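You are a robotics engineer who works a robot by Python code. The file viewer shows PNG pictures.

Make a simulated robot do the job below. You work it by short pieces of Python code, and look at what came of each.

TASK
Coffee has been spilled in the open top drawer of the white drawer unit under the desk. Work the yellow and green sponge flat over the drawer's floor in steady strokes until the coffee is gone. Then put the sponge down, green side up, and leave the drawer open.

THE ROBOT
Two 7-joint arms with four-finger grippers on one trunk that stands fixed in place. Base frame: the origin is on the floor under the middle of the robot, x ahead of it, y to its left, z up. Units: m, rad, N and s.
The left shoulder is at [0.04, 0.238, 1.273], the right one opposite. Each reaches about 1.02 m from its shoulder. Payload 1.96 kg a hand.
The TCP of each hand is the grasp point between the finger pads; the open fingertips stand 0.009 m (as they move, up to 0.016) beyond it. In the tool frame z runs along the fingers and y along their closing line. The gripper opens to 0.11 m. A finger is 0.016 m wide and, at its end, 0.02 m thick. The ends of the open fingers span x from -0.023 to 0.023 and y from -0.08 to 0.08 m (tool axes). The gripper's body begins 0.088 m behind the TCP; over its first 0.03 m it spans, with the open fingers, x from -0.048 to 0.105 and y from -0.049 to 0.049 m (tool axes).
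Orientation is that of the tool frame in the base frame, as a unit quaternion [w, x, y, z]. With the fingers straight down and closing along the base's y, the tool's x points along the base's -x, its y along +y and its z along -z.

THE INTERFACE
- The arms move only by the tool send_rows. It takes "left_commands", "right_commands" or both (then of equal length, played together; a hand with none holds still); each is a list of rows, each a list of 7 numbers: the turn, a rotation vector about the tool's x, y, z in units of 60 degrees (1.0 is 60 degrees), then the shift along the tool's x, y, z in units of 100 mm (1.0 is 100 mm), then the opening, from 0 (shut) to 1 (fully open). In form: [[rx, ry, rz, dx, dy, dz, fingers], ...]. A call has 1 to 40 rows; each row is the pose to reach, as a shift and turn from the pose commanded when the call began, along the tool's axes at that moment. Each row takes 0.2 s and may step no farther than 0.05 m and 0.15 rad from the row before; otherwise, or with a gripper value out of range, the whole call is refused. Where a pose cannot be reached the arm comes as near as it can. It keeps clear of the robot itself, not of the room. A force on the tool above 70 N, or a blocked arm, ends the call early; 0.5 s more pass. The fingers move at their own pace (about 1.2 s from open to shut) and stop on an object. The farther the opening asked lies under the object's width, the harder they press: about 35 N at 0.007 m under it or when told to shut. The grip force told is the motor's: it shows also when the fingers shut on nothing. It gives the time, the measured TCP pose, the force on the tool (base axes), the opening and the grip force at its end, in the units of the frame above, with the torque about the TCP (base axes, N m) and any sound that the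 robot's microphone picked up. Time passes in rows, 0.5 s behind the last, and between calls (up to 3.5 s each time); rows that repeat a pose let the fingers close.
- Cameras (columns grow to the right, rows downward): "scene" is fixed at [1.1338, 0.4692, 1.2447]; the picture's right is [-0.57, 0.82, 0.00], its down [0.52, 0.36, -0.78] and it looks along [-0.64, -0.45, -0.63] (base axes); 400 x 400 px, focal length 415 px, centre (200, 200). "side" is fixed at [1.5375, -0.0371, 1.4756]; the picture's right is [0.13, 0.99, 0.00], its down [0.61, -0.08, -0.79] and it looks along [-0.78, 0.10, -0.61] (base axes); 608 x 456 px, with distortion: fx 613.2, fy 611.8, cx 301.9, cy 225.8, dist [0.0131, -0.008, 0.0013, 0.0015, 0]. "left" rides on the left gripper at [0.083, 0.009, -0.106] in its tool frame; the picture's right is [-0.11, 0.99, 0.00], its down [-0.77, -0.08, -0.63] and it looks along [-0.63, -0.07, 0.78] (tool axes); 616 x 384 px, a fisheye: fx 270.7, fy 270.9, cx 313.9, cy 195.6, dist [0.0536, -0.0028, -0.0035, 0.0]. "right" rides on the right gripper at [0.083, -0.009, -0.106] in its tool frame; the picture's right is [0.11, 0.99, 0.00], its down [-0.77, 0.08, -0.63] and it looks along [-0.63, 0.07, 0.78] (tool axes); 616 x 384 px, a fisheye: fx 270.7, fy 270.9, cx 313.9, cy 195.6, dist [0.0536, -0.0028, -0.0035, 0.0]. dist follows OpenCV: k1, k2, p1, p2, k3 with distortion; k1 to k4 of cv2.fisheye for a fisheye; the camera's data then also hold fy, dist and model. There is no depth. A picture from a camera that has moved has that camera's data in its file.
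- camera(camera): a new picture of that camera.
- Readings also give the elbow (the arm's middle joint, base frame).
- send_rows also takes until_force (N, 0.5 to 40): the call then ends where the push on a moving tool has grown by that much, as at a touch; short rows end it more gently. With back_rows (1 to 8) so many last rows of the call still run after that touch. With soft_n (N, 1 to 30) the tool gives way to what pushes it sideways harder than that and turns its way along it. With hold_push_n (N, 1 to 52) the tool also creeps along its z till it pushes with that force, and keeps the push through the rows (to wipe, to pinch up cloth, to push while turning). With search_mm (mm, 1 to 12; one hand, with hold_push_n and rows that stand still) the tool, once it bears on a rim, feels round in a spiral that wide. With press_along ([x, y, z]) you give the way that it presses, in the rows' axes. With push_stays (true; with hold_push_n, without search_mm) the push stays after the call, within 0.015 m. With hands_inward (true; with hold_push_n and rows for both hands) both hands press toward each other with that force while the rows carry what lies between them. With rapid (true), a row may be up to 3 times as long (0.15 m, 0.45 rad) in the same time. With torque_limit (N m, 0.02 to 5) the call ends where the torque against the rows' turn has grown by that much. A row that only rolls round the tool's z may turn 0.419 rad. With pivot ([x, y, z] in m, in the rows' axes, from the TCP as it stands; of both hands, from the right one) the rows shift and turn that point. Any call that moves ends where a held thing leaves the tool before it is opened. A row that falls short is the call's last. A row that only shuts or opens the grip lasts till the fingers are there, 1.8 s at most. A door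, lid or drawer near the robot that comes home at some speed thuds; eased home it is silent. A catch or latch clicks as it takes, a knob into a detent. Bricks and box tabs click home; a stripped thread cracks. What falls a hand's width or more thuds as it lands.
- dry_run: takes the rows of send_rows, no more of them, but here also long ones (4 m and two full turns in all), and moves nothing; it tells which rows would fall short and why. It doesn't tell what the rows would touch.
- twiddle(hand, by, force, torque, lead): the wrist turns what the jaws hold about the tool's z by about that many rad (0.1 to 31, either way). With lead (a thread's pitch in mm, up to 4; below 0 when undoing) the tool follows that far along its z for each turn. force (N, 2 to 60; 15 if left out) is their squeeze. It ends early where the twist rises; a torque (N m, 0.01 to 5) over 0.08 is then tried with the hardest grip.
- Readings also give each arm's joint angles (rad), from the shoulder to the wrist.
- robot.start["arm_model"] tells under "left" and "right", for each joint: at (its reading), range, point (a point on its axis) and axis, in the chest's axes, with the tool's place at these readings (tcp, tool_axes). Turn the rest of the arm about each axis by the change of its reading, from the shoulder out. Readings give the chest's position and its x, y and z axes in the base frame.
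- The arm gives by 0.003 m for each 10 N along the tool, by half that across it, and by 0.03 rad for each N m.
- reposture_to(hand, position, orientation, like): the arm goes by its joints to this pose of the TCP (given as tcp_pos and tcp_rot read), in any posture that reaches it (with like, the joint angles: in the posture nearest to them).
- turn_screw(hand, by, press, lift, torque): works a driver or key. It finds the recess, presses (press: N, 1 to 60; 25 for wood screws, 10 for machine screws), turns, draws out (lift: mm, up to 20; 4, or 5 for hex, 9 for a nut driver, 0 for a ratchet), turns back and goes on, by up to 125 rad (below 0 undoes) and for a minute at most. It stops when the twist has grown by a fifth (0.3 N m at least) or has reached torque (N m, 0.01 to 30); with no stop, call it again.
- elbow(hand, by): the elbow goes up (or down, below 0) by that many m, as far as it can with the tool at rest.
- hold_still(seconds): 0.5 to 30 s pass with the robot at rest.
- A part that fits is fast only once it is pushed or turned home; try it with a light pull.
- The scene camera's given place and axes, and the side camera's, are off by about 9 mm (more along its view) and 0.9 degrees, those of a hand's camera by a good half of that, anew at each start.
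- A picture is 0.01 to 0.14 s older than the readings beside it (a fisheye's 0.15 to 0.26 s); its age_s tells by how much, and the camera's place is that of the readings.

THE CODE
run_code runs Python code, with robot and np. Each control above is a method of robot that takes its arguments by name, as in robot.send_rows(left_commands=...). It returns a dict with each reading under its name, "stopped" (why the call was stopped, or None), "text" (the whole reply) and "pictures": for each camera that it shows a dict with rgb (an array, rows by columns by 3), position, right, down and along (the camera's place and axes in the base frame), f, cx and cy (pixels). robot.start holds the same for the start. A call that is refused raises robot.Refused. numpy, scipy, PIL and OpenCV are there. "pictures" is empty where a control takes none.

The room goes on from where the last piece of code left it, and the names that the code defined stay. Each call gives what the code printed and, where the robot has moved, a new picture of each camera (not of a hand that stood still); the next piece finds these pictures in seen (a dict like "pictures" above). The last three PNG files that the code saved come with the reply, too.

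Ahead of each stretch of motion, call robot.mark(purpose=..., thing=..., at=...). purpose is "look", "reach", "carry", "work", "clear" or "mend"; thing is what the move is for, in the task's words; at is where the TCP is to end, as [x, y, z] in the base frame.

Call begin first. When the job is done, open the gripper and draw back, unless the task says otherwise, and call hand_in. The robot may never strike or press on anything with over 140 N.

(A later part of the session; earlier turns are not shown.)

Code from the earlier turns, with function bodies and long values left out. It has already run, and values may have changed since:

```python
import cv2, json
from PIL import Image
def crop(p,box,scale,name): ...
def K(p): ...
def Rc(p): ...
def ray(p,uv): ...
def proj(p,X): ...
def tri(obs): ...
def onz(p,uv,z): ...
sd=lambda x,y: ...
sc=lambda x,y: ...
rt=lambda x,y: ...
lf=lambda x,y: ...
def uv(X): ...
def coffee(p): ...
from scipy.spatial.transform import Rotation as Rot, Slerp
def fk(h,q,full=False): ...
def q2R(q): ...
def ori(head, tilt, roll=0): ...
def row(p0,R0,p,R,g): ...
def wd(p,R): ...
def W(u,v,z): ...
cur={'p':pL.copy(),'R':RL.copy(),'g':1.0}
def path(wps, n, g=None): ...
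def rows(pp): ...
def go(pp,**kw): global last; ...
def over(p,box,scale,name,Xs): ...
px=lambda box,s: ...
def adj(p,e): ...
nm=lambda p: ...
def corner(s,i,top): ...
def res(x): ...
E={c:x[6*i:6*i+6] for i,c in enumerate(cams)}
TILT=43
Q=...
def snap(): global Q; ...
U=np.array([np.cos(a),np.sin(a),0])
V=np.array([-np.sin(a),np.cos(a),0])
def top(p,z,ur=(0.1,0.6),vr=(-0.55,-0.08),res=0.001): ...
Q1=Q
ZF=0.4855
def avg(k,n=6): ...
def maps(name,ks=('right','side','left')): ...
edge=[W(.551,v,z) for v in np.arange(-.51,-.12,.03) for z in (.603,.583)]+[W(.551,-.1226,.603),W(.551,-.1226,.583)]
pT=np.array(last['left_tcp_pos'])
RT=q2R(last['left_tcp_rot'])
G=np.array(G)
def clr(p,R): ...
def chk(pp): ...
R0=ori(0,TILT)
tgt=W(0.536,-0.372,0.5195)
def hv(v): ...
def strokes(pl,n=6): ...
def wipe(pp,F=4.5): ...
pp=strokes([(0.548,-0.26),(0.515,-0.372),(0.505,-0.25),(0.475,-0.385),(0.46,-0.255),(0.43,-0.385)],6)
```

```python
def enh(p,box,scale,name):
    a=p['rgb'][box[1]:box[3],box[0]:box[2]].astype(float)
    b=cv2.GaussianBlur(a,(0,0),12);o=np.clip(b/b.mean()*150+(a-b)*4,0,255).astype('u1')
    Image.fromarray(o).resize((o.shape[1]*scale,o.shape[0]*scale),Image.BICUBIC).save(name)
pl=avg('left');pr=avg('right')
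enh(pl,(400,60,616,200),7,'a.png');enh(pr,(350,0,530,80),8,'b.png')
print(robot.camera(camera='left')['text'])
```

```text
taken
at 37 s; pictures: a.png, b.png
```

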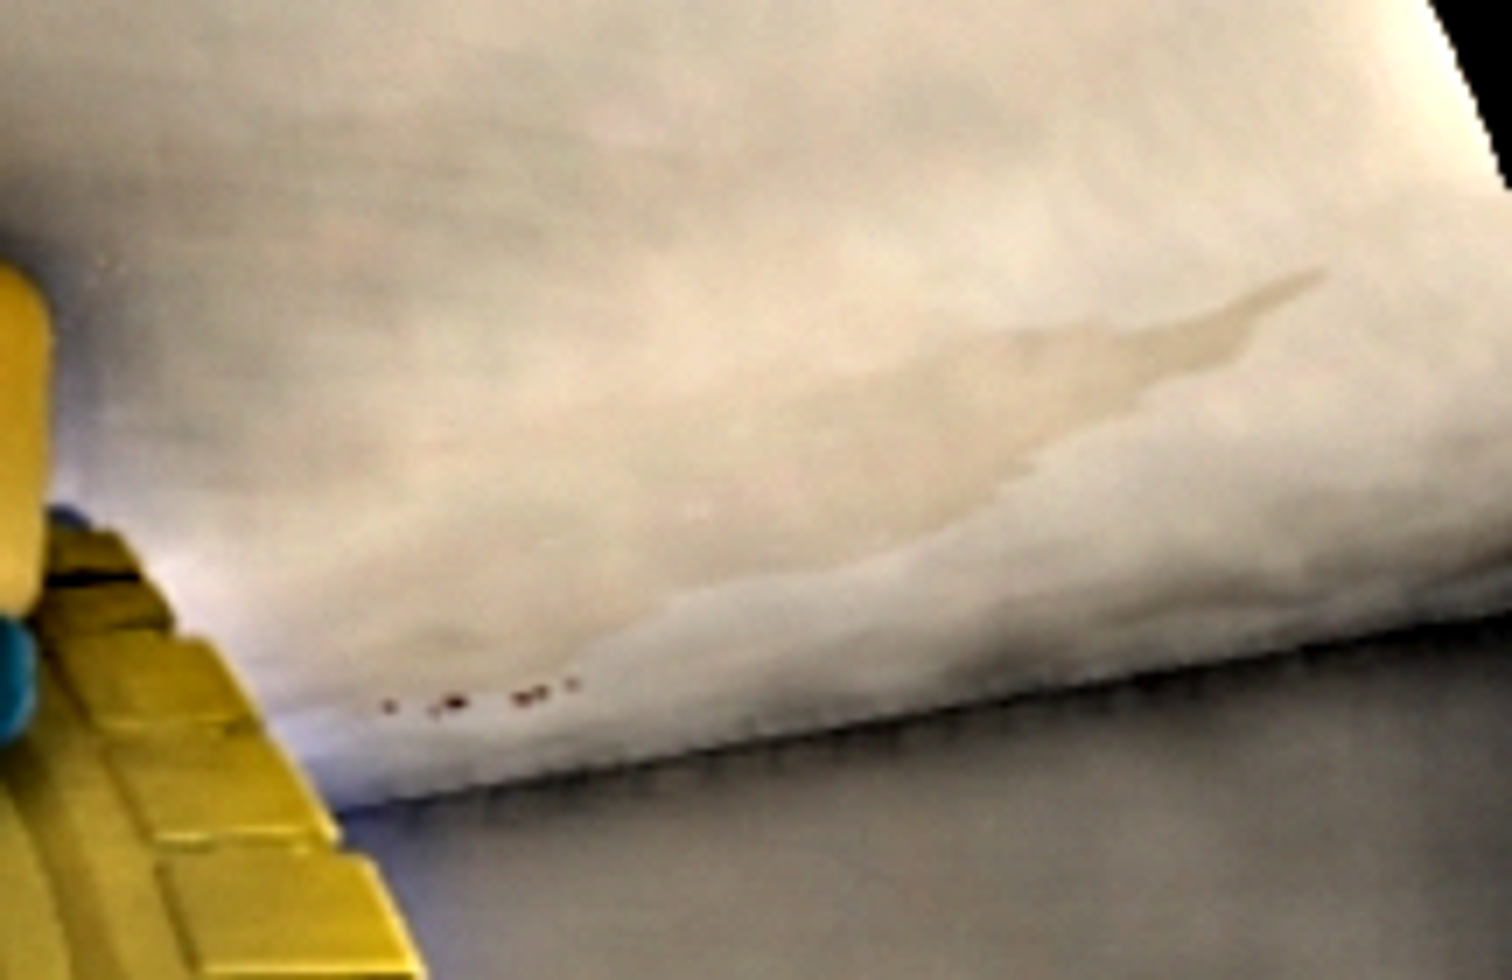

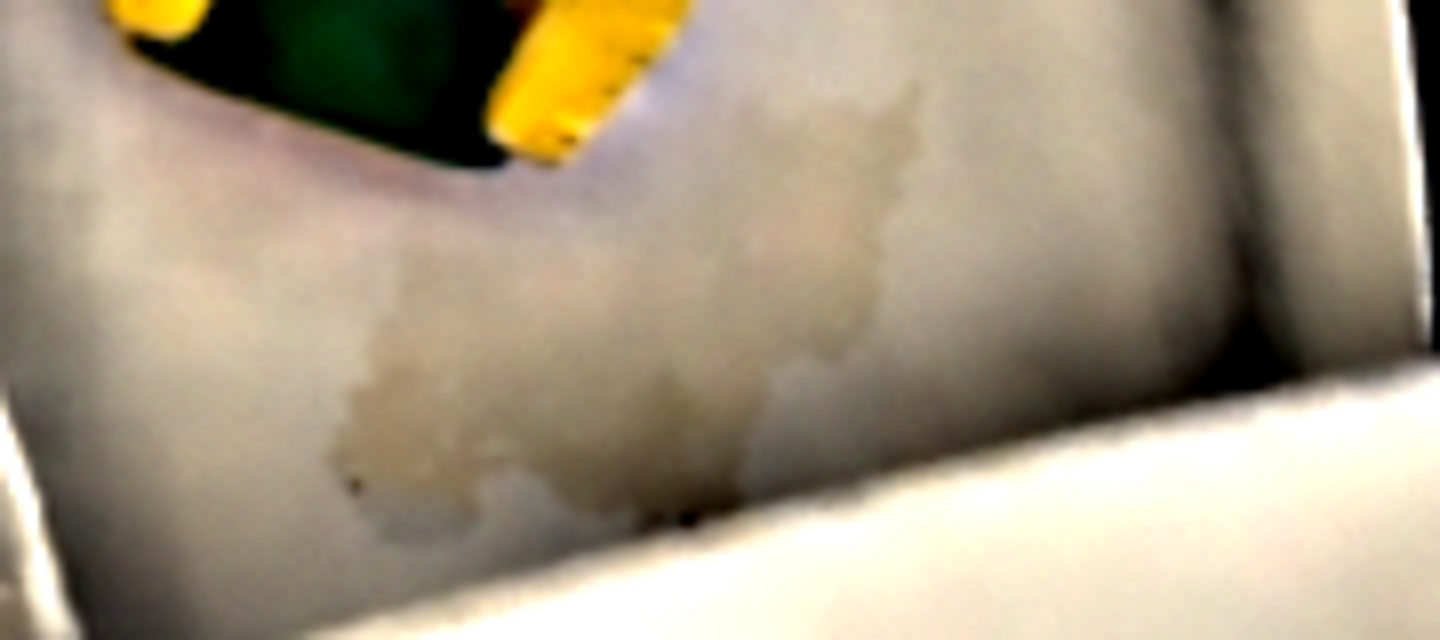

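```python
AR=adj(pr,E['right']);R8=px((350,0),8)
c1=np.array([onz(AR,R8(*q),ZF) for q in ((335,460),(355,495),(375,528),(420,545),(465,530),(480,500))]);print([uv(q) for q in c1])
c2=np.array([W(u,v,ZF) for u,v in ((.575,-.338),(.588,-.33),(.594,-.315),(.588,-.302),(.575,-.298))])
def margin(p,head,C):
    h=np.array([np.cos(np.radians(head)),np.sin(np.radians(head)),0]);l=np.array([-h[1],h[0],0])
    f=(C-p)@h+0.004;s=(C-p)@l;q=np.stack([abs(f)-.024,abs(s)-.035],1)
    return -(np.linalg.norm(np.maximum(q,0),axis=1)+np.minimum(q.max(1),0)-.008).max()
for nme,C in (('c1',c1),('c2',c2)):
  for tilt in (43,47):
    out=[]
    for head in range(-40,35,5):
        R=ori(head,tilt);best=(-1,)
        for u in np.arange(.49,.58,.002):
            if clr(W(u,-.4,.518),R)[0]<.005:break
            for v in np.arange(-.43,-.27,.002):
                p=W(u,v,.518)
                if wd(p,R)<.787:
                    m=margin(p,head,C)
                    if m>best[0]:best=(round(float(m),4),head,round(float(u),3),round(float(v),3))
        out.append(best)
    print(nme,tilt,sorted(out)[::-1][:6])
AL=adj(pl,E['left']);L7=px((400,60),7)
print('back wall',uv(onz(AL,L7(500,787),ZF)),uv(onz(AL,L7(1400,632),ZF)))
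```

```text
[array([ 0.5392, -0.4106,  0.4855]), array([ 0.5494, -0.408 ,  0.4855]), array([ 0.5592, -0.4052,  0.4855]), array([ 0.567 , -0.3948,  0.4855]), array([ 0.5665, -0.3823,  0.4855]), array([ 0.5599, -0.3766,  0.4855])]
c1 43 [(-0.0036, -15, 0.522, -0.396), (-0.0041, -20, 0.518, -0.396), (-0.0065, -10, 0.528, -0.388), (-0.0085, -25, 0.512, -0.392), (-0.0088, 5, 0.544, -0.36), (-0.009, -5, 0.532, -0.38)]
c1 47 [(-0.0015, -20, 0.522, -0.396), (-0.0052, -15, 0.524, -0.392), (-0.0059, -25, 0.516, -0.392), (-0.0077, -10, 0.532, -0.382), (-0.008, -5, 0.538, -0.374), (-0.0082, 0, 0.544, -0.364)]
c2 43 [(-0.0024, 30, 0.566, -0.292), (-0.003, 25, 0.564, -0.306), (-0.0039, 20, 0.56, -0.32), (-0.004, 15, 0.554, -0.334), (-0.0061, 10, 0.548, -0.338), (-0.008, 5, 0.544, -0.336)]
c2 47 [(0.0015, 25, 0.57, -0.296), (-0.0004, 20, 0.566, -0.31), (-0.0008, 15, 0.56, -0.326), (-0.0016, 10, 0.554, -0.334), (-0.0053, 5, 0.548, -0.334), (-0.0075, 30, 0.56, -0.288)]
back wall [ 0.6479 -0.3226  0.4855] [ 0.6485 -0.1708  0.4855]
at 37 s; pictures: none, as the robot has not moved
```

```python
p0=cur['p'].copy();TILT=45;Rn=ori(0,TILT)
p1=np.array([p0[0]-0.013,p0[1]+0.001,0.5208])
pp=[(p0,cur['R'],0.97)]+path([(p1,Rn)],3,0.97)+[(p1,Rn,0.6)]
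robot.mark(purpose='reach',thing='yellow and green sponge',at=p1.tolist())
r=go(pp);print(r['stopped'],uv(np.array(r['left_tcp_pos'])));snap();maps('a.png');crop(Q['side'],(170,240,280,345),9,'b.png')
```

```text
t: 39.8
left_tcp_pos: [0.5575, -0.0849, 0.5219]
left_tcp_rot: [0.384, -0.002, 0.923, 0.0]
left_ft_force: [-1.8, 0.8, 2.1]
left_ft_torque: [0.01, 0.04, 0.0]
left_grip_width: 0.0676
left_finger_force: 6.9
left_joint angles: [0.531, -0.133, -1.536, 0.698, -0.082, -0.997, 2.039]
left_elbow: [0.2602, 0.1482, 0.8987]
left joints allow a turn about the tool's z of: [5.585, -0.873]
None [ 0.4187 -0.3778  0.5219]
at 40 s; pictures: scene, left, side, a.png, b.png
```

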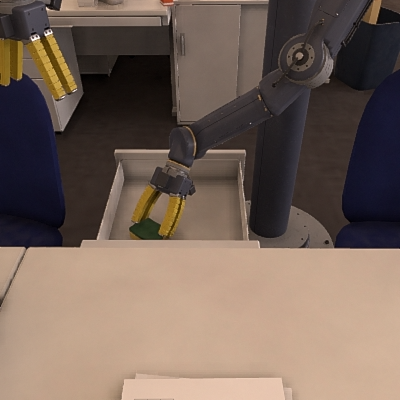

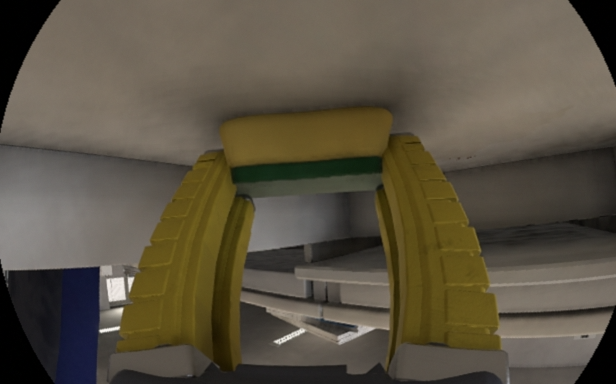

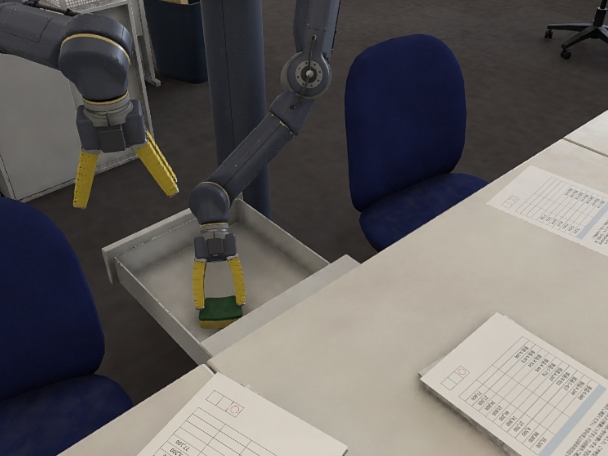

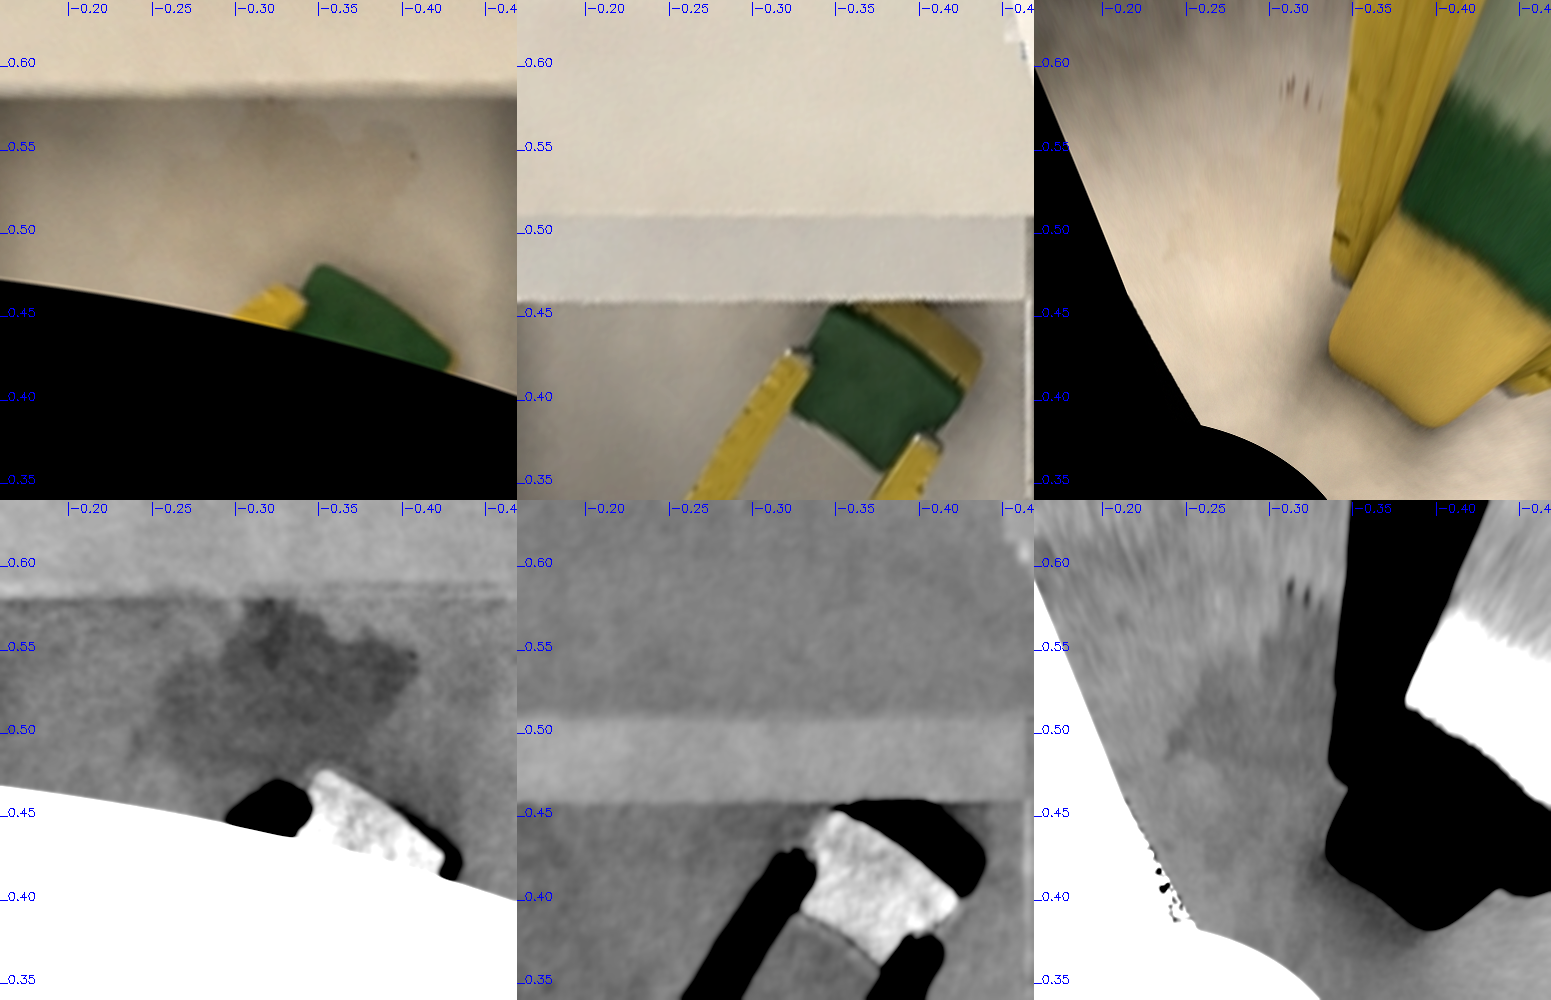

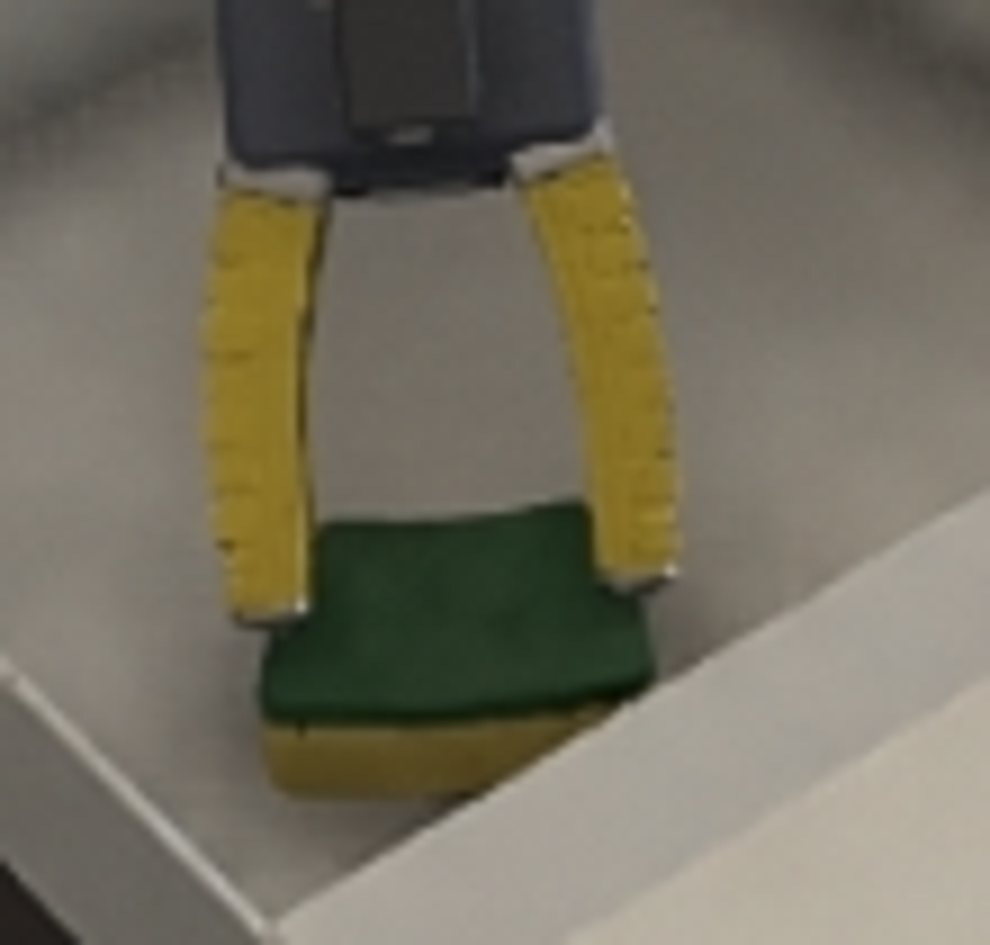

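```python
def margin(p,head,C):
    h=np.array([np.cos(np.radians(head)),np.sin(np.radians(head)),0]);l=np.array([-h[1],h[0],0])
    f=(C-p)@h-0.009;s=(C-p)@l;q=np.stack([abs(f)-.024,abs(s)-.035],1)
    return -(np.linalg.norm(np.maximum(q,0),axis=1)+np.minimum(q.max(1),0)-.008).max()
for nme,C in (('c1',c1),('c2',c2)):
    out=[]
    for head in range(-30,35,5):
        R=ori(head,TILT);best=(-1,)
        for u in np.arange(.49,.58,.001):
            if clr(W(u,-.4,.518),R)[0]<.007:break
            for v in np.arange(-.43,-.27,.002):
                p=W(u,v,.518)
                if wd(p,R)<.7865:
                    m=margin(p,head,C)
                    if m>best[0]:best=(round(float(m),4),head,round(float(u),3),round(float(v),3))
        out.append(best)
    print(nme,sorted(out)[::-1][:7])
```

```text
c1 [(0.0053, -15, 0.523, -0.39), (0.0051, -10, 0.528, -0.386), (0.0036, -5, 0.533, -0.378), (0.002, 0, 0.538, -0.368), (0.001, -20, 0.518, -0.386), (-0.0011, 5, 0.538, -0.36), (-0.0029, -25, 0.513, -0.382)]
c2 [(0.009, 25, 0.564, -0.302), (0.0082, 20, 0.56, -0.316), (0.0071, 15, 0.554, -0.328), (0.0036, 10, 0.549, -0.326), (0.0004, 5, 0.544, -0.326), (0.0003, 30, 0.555, -0.294), (-0.004, 0, 0.538, -0.324)]
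at 40 s; pictures: none, as the robot has not moved
```

```python
Ra=ori(-10,TILT);tgt=W(0.528,-0.386,0.518)
pp=path([(W(.44,-.378,.534),ori(-2,TILT)),(W(.509,-.384,.535),Ra),(tgt,Ra)],11)
if chk(pp):
    robot.mark(purpose='work',thing="coffee on the drawer's floor",at=tgt.tolist())
    r=go(pp);print(r['stopped'],uv(np.array(r['left_tcp_pos'])));maps('b.png')
    if r['stopped'] is None and r['left_finger_force']>4:
        wipe(strokes([(0.47,-0.30,8)],8))
```

```text
[0.0072 0.0972] 0.786 every row is in reach
t: 42.3
left_tcp_pos: [0.6547, -0.0326, 0.5189]
left_tcp_rot: [0.383, 0.081, 0.92, -0.032]
left_ft_force: [-2.2, -0.4, 1.5]
left_ft_torque: [0.0, 0.02, -0.01]
left_grip_width: 0.0676
left_finger_force: 6.4
left_joint angles: [0.667, -0.159, -1.655, 0.356, -0.155, -0.478, 1.892]
left_elbow: [0.3049, 0.1356, 0.9324]
left joints allow a turn about the tool's z of: [5.236, -1.396]
None [ 0.5286 -0.3876  0.5189]
[0.0122 0.0451] 0.7814 every row is in reach
t: 44.3
left_tcp_pos: [0.5581, 0.0073, 0.5171]
left_tcp_rot: [0.384, -0.063, 0.921, 0.025]
left_ft_force: [0.6, -0.6, 2.8]
left_ft_torque: [-0.04, -0.02, 0.01]
left_grip_width: 0.0671
left_finger_force: 6.4
left_joint angles: [0.476, 0.033, -1.407, 0.89, -0.096, -1.101, 2.063]
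left_elbow: [0.2465, 0.2198, 0.8826]
left joints allow a turn about the tool's z of: [5.76, -1.396]
None [ 0.4699 -0.3011  0.5171]
at 44 s; pictures: scene, left, side, b.png, a.png
```

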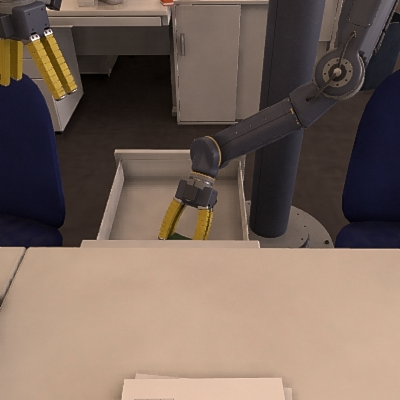

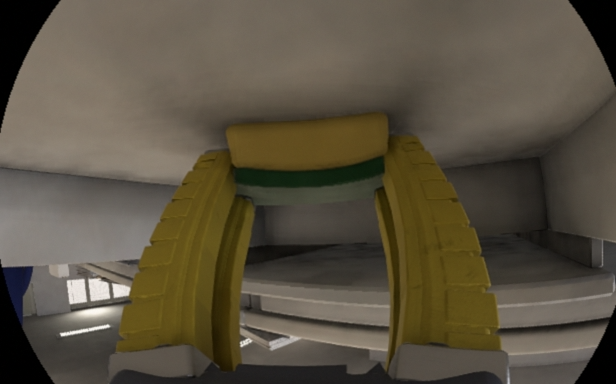

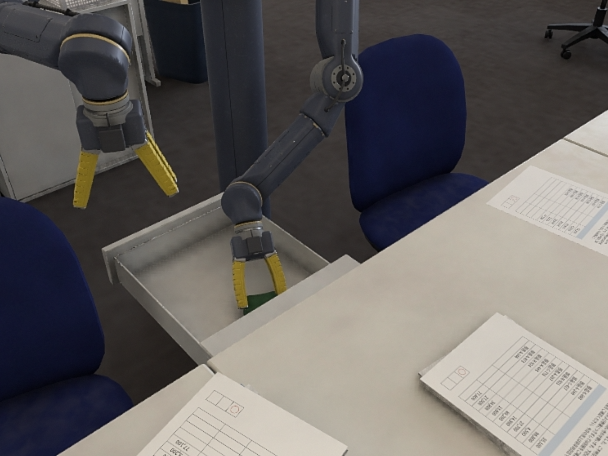

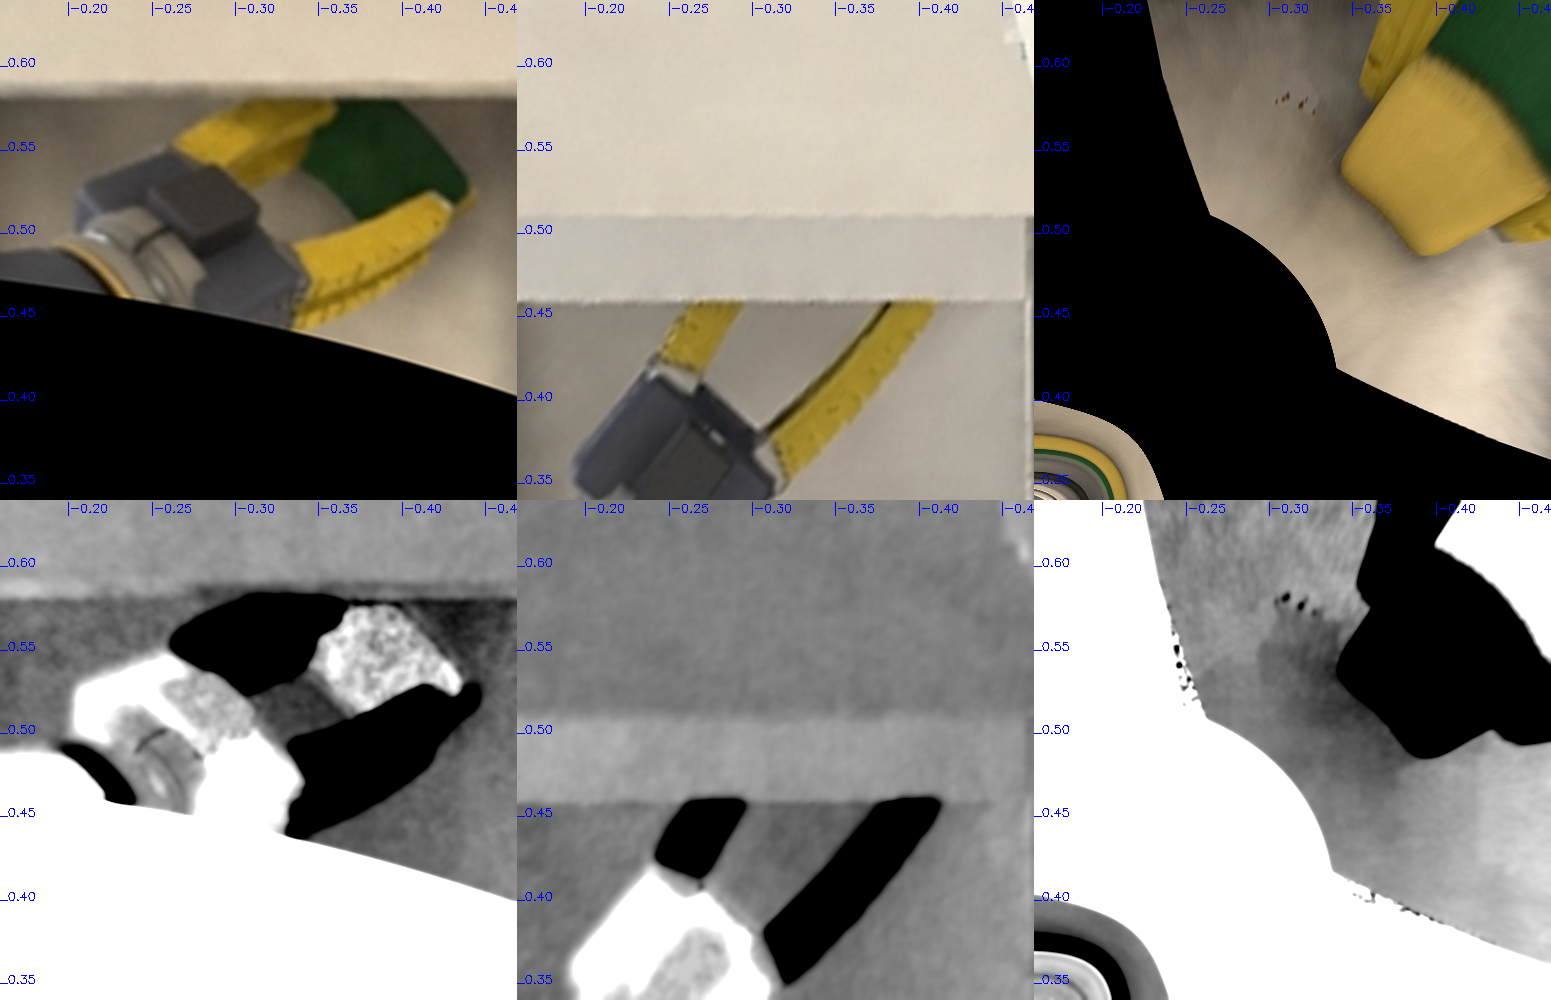

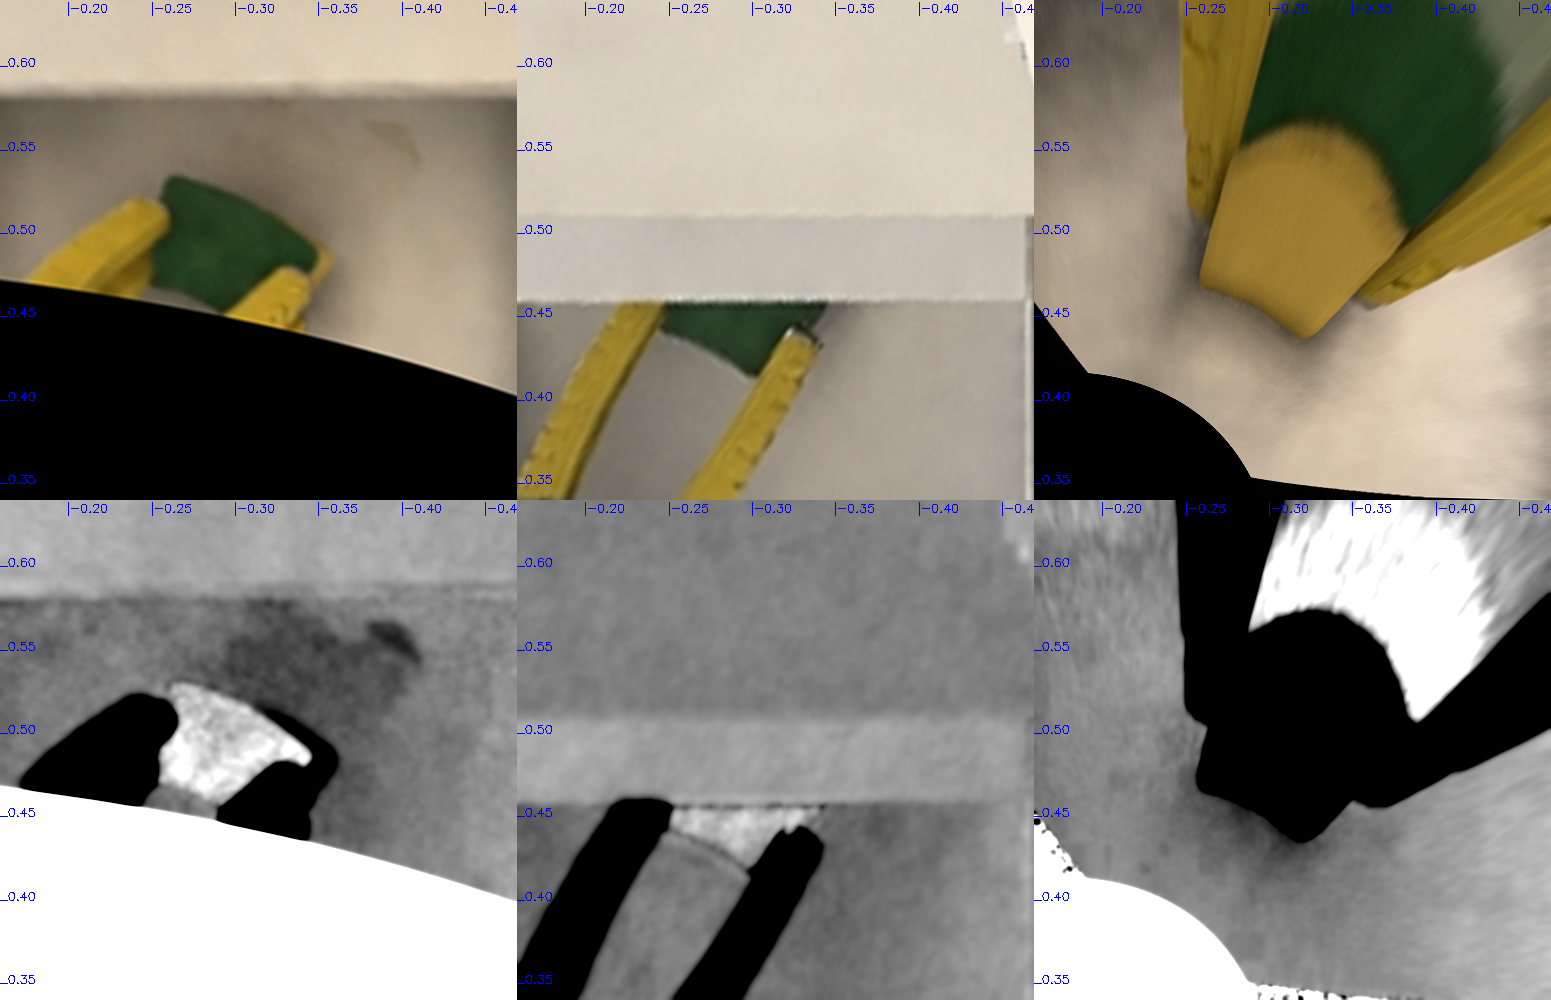

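```python
pp=strokes([(0.555,-0.322,17),(0.553,-0.255,24)],9)
wipe(pp,3.5)
enh(avg('right'),(350,0,530,80),8,'b.png');enh(avg('left'),(0,0,616,200),3,'c.png')
```

```text
[0.009  0.0379] 0.7841 every row is in reach
t: 48.4
left_tcp_pos: [0.6026, 0.0901, 0.5166]
left_tcp_rot: [0.374, -0.192, 0.904, 0.077]
left_ft_force: [0.1, -0.3, 3.0]
left_ft_torque: [-0.05, -0.01, -0.02]
left_grip_width: 0.0671
left_finger_force: 6.2
left_joint angles: [0.499, 0.023, -1.232, 0.752, -0.07, -1.134, 2.136]
left_elbow: [0.2614, 0.2154, 0.8877]
left joints allow a turn about the tool's z of: [5.76, -1.222]
None [ 0.5527 -0.2565  0.5166]
at 48 s; pictures: scene, left, side, a.png, b.png, c.png
```

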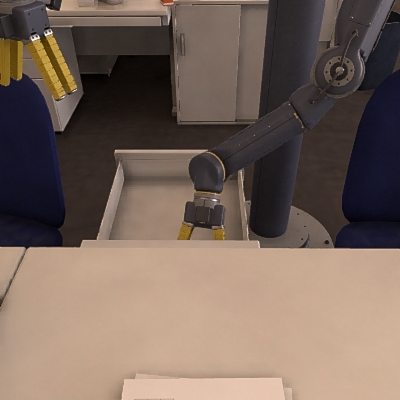

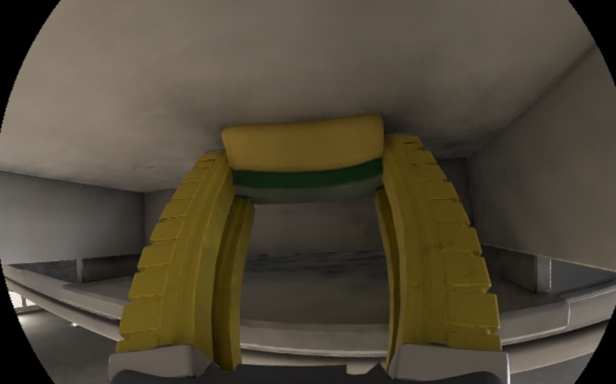

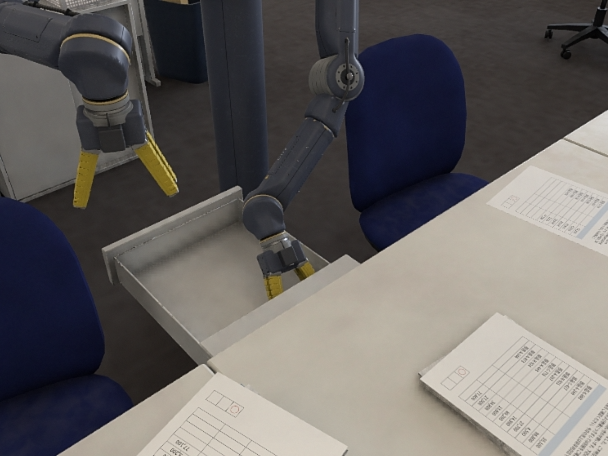

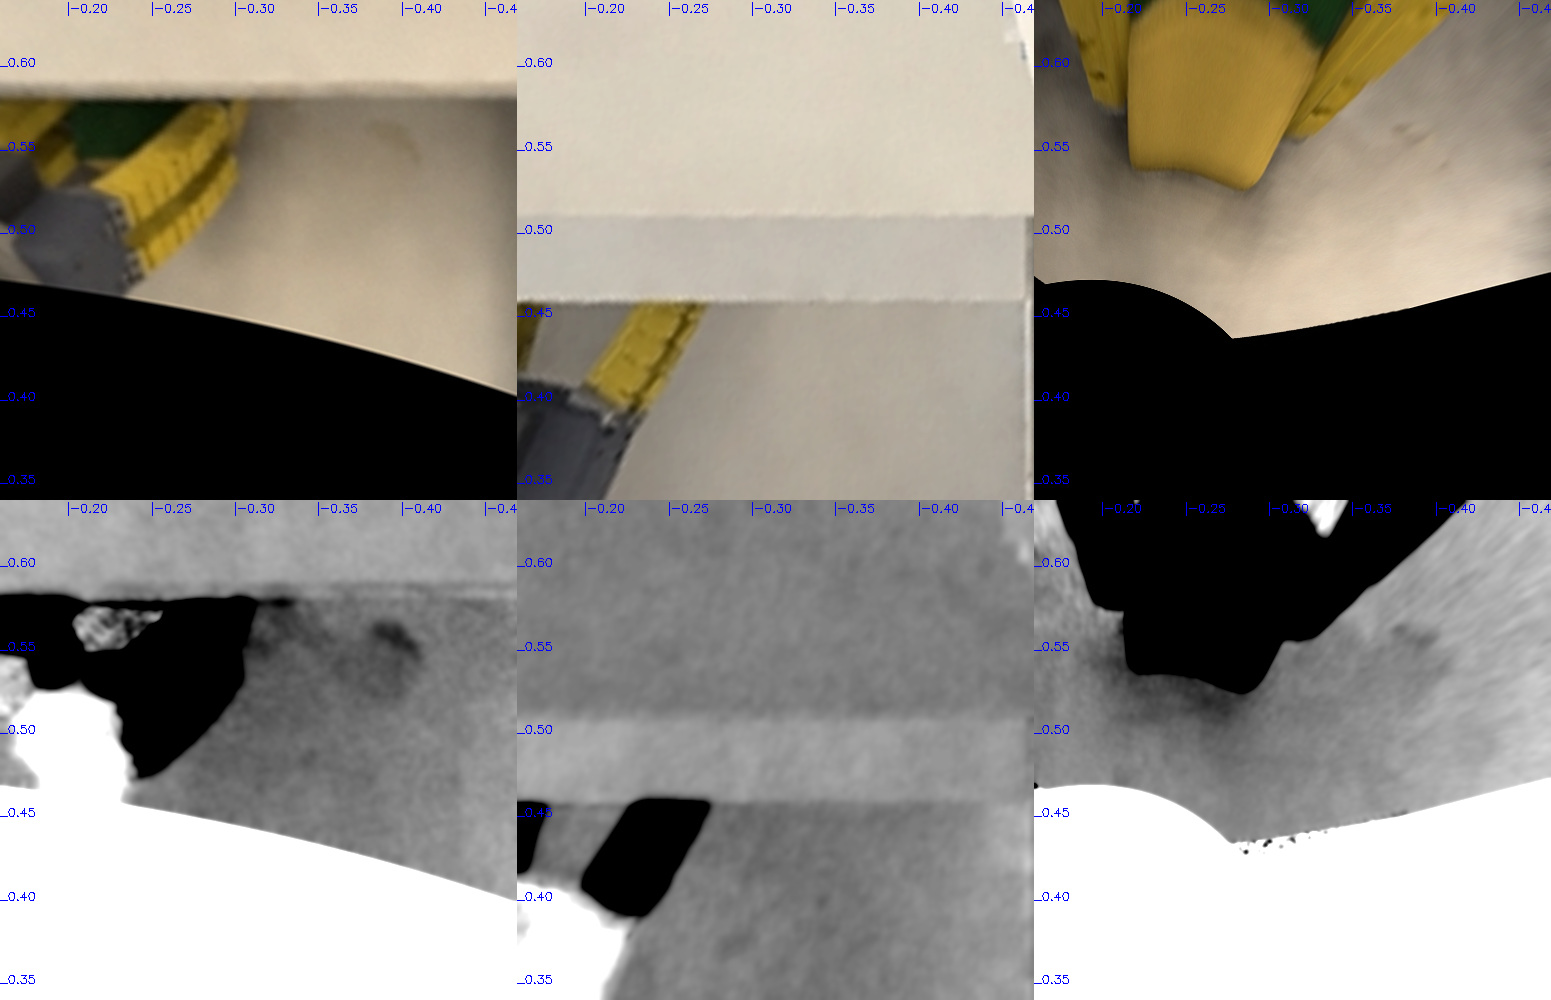

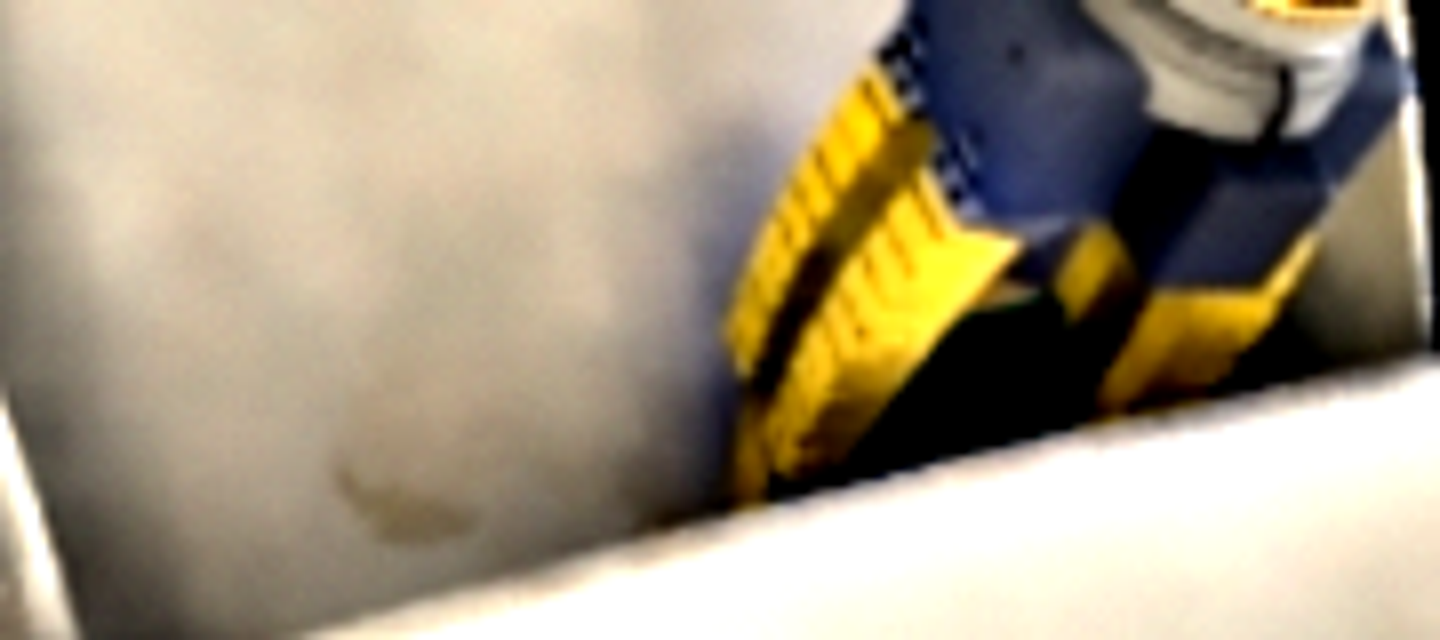

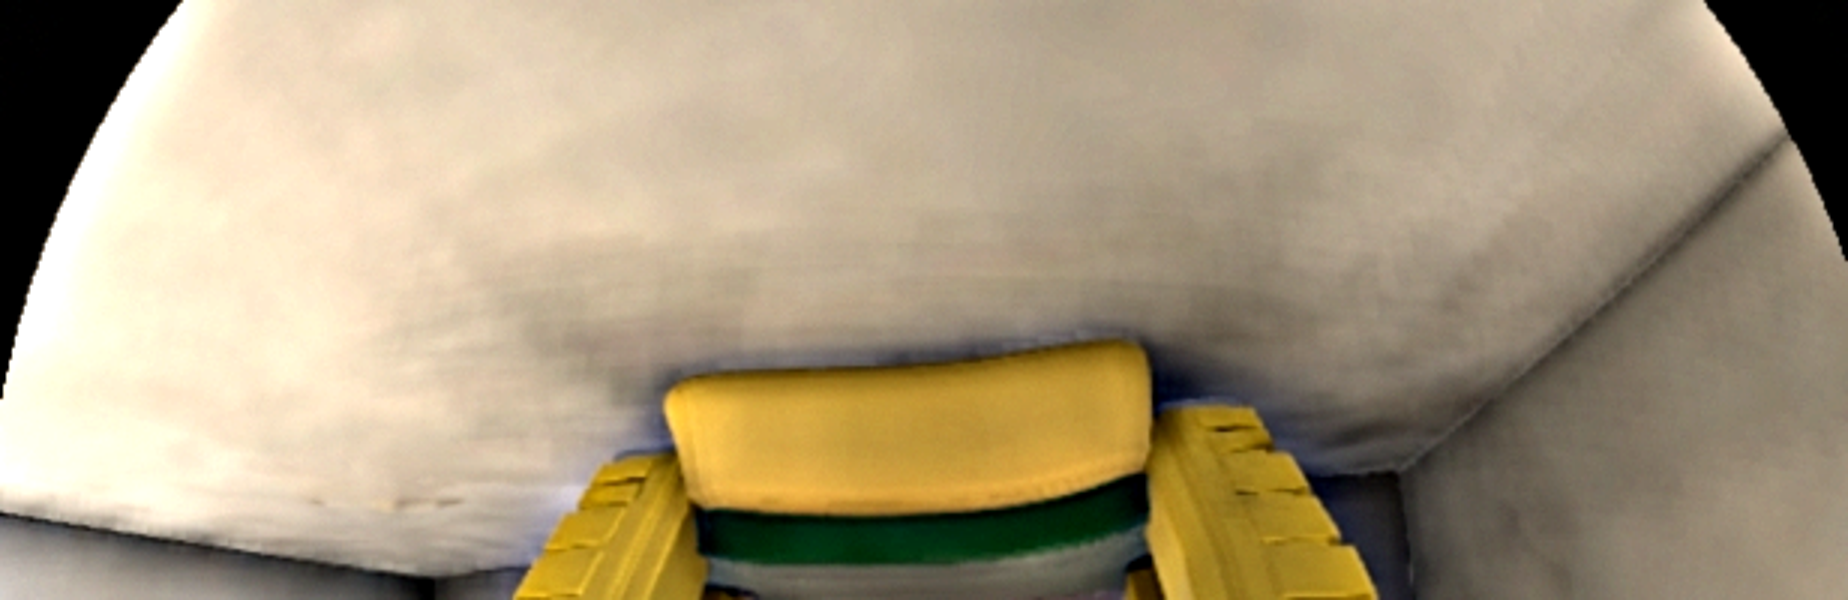

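```python
pp=strokes([(0.527,-0.383,-10),(0.495,-0.26,18),(0.44,-0.385,0)],8)
wipe(pp,3.5)
enh(avg('right'),(350,0,530,80),8,'b.png');enh(avg('left'),(400,60,616,200),7,'c.png')
```

```text
[0.0088 0.0279] 0.785 every row is in reach
t: 53.7
left_tcp_pos: [0.5788, -0.0792, 0.516]
left_tcp_rot: [0.385, 0.0, 0.923, 0.004]
left_ft_force: [0.3, 1.3, 2.7]
left_ft_torque: [0.01, 0.02, 0.02]
left_grip_width: 0.0671
left_finger_force: 6.2
left_joint angles: [0.508, -0.188, -1.354, 0.555, -0.253, -0.862, 1.937]
left_elbow: [0.2525, 0.1244, 0.9009]
left joints allow a turn about the tool's z of: [5.411, 0.0]
None [ 0.4396 -0.3847  0.516 ]
at 54 s; pictures: scene, left, side, a.png, b.png, c.png
```

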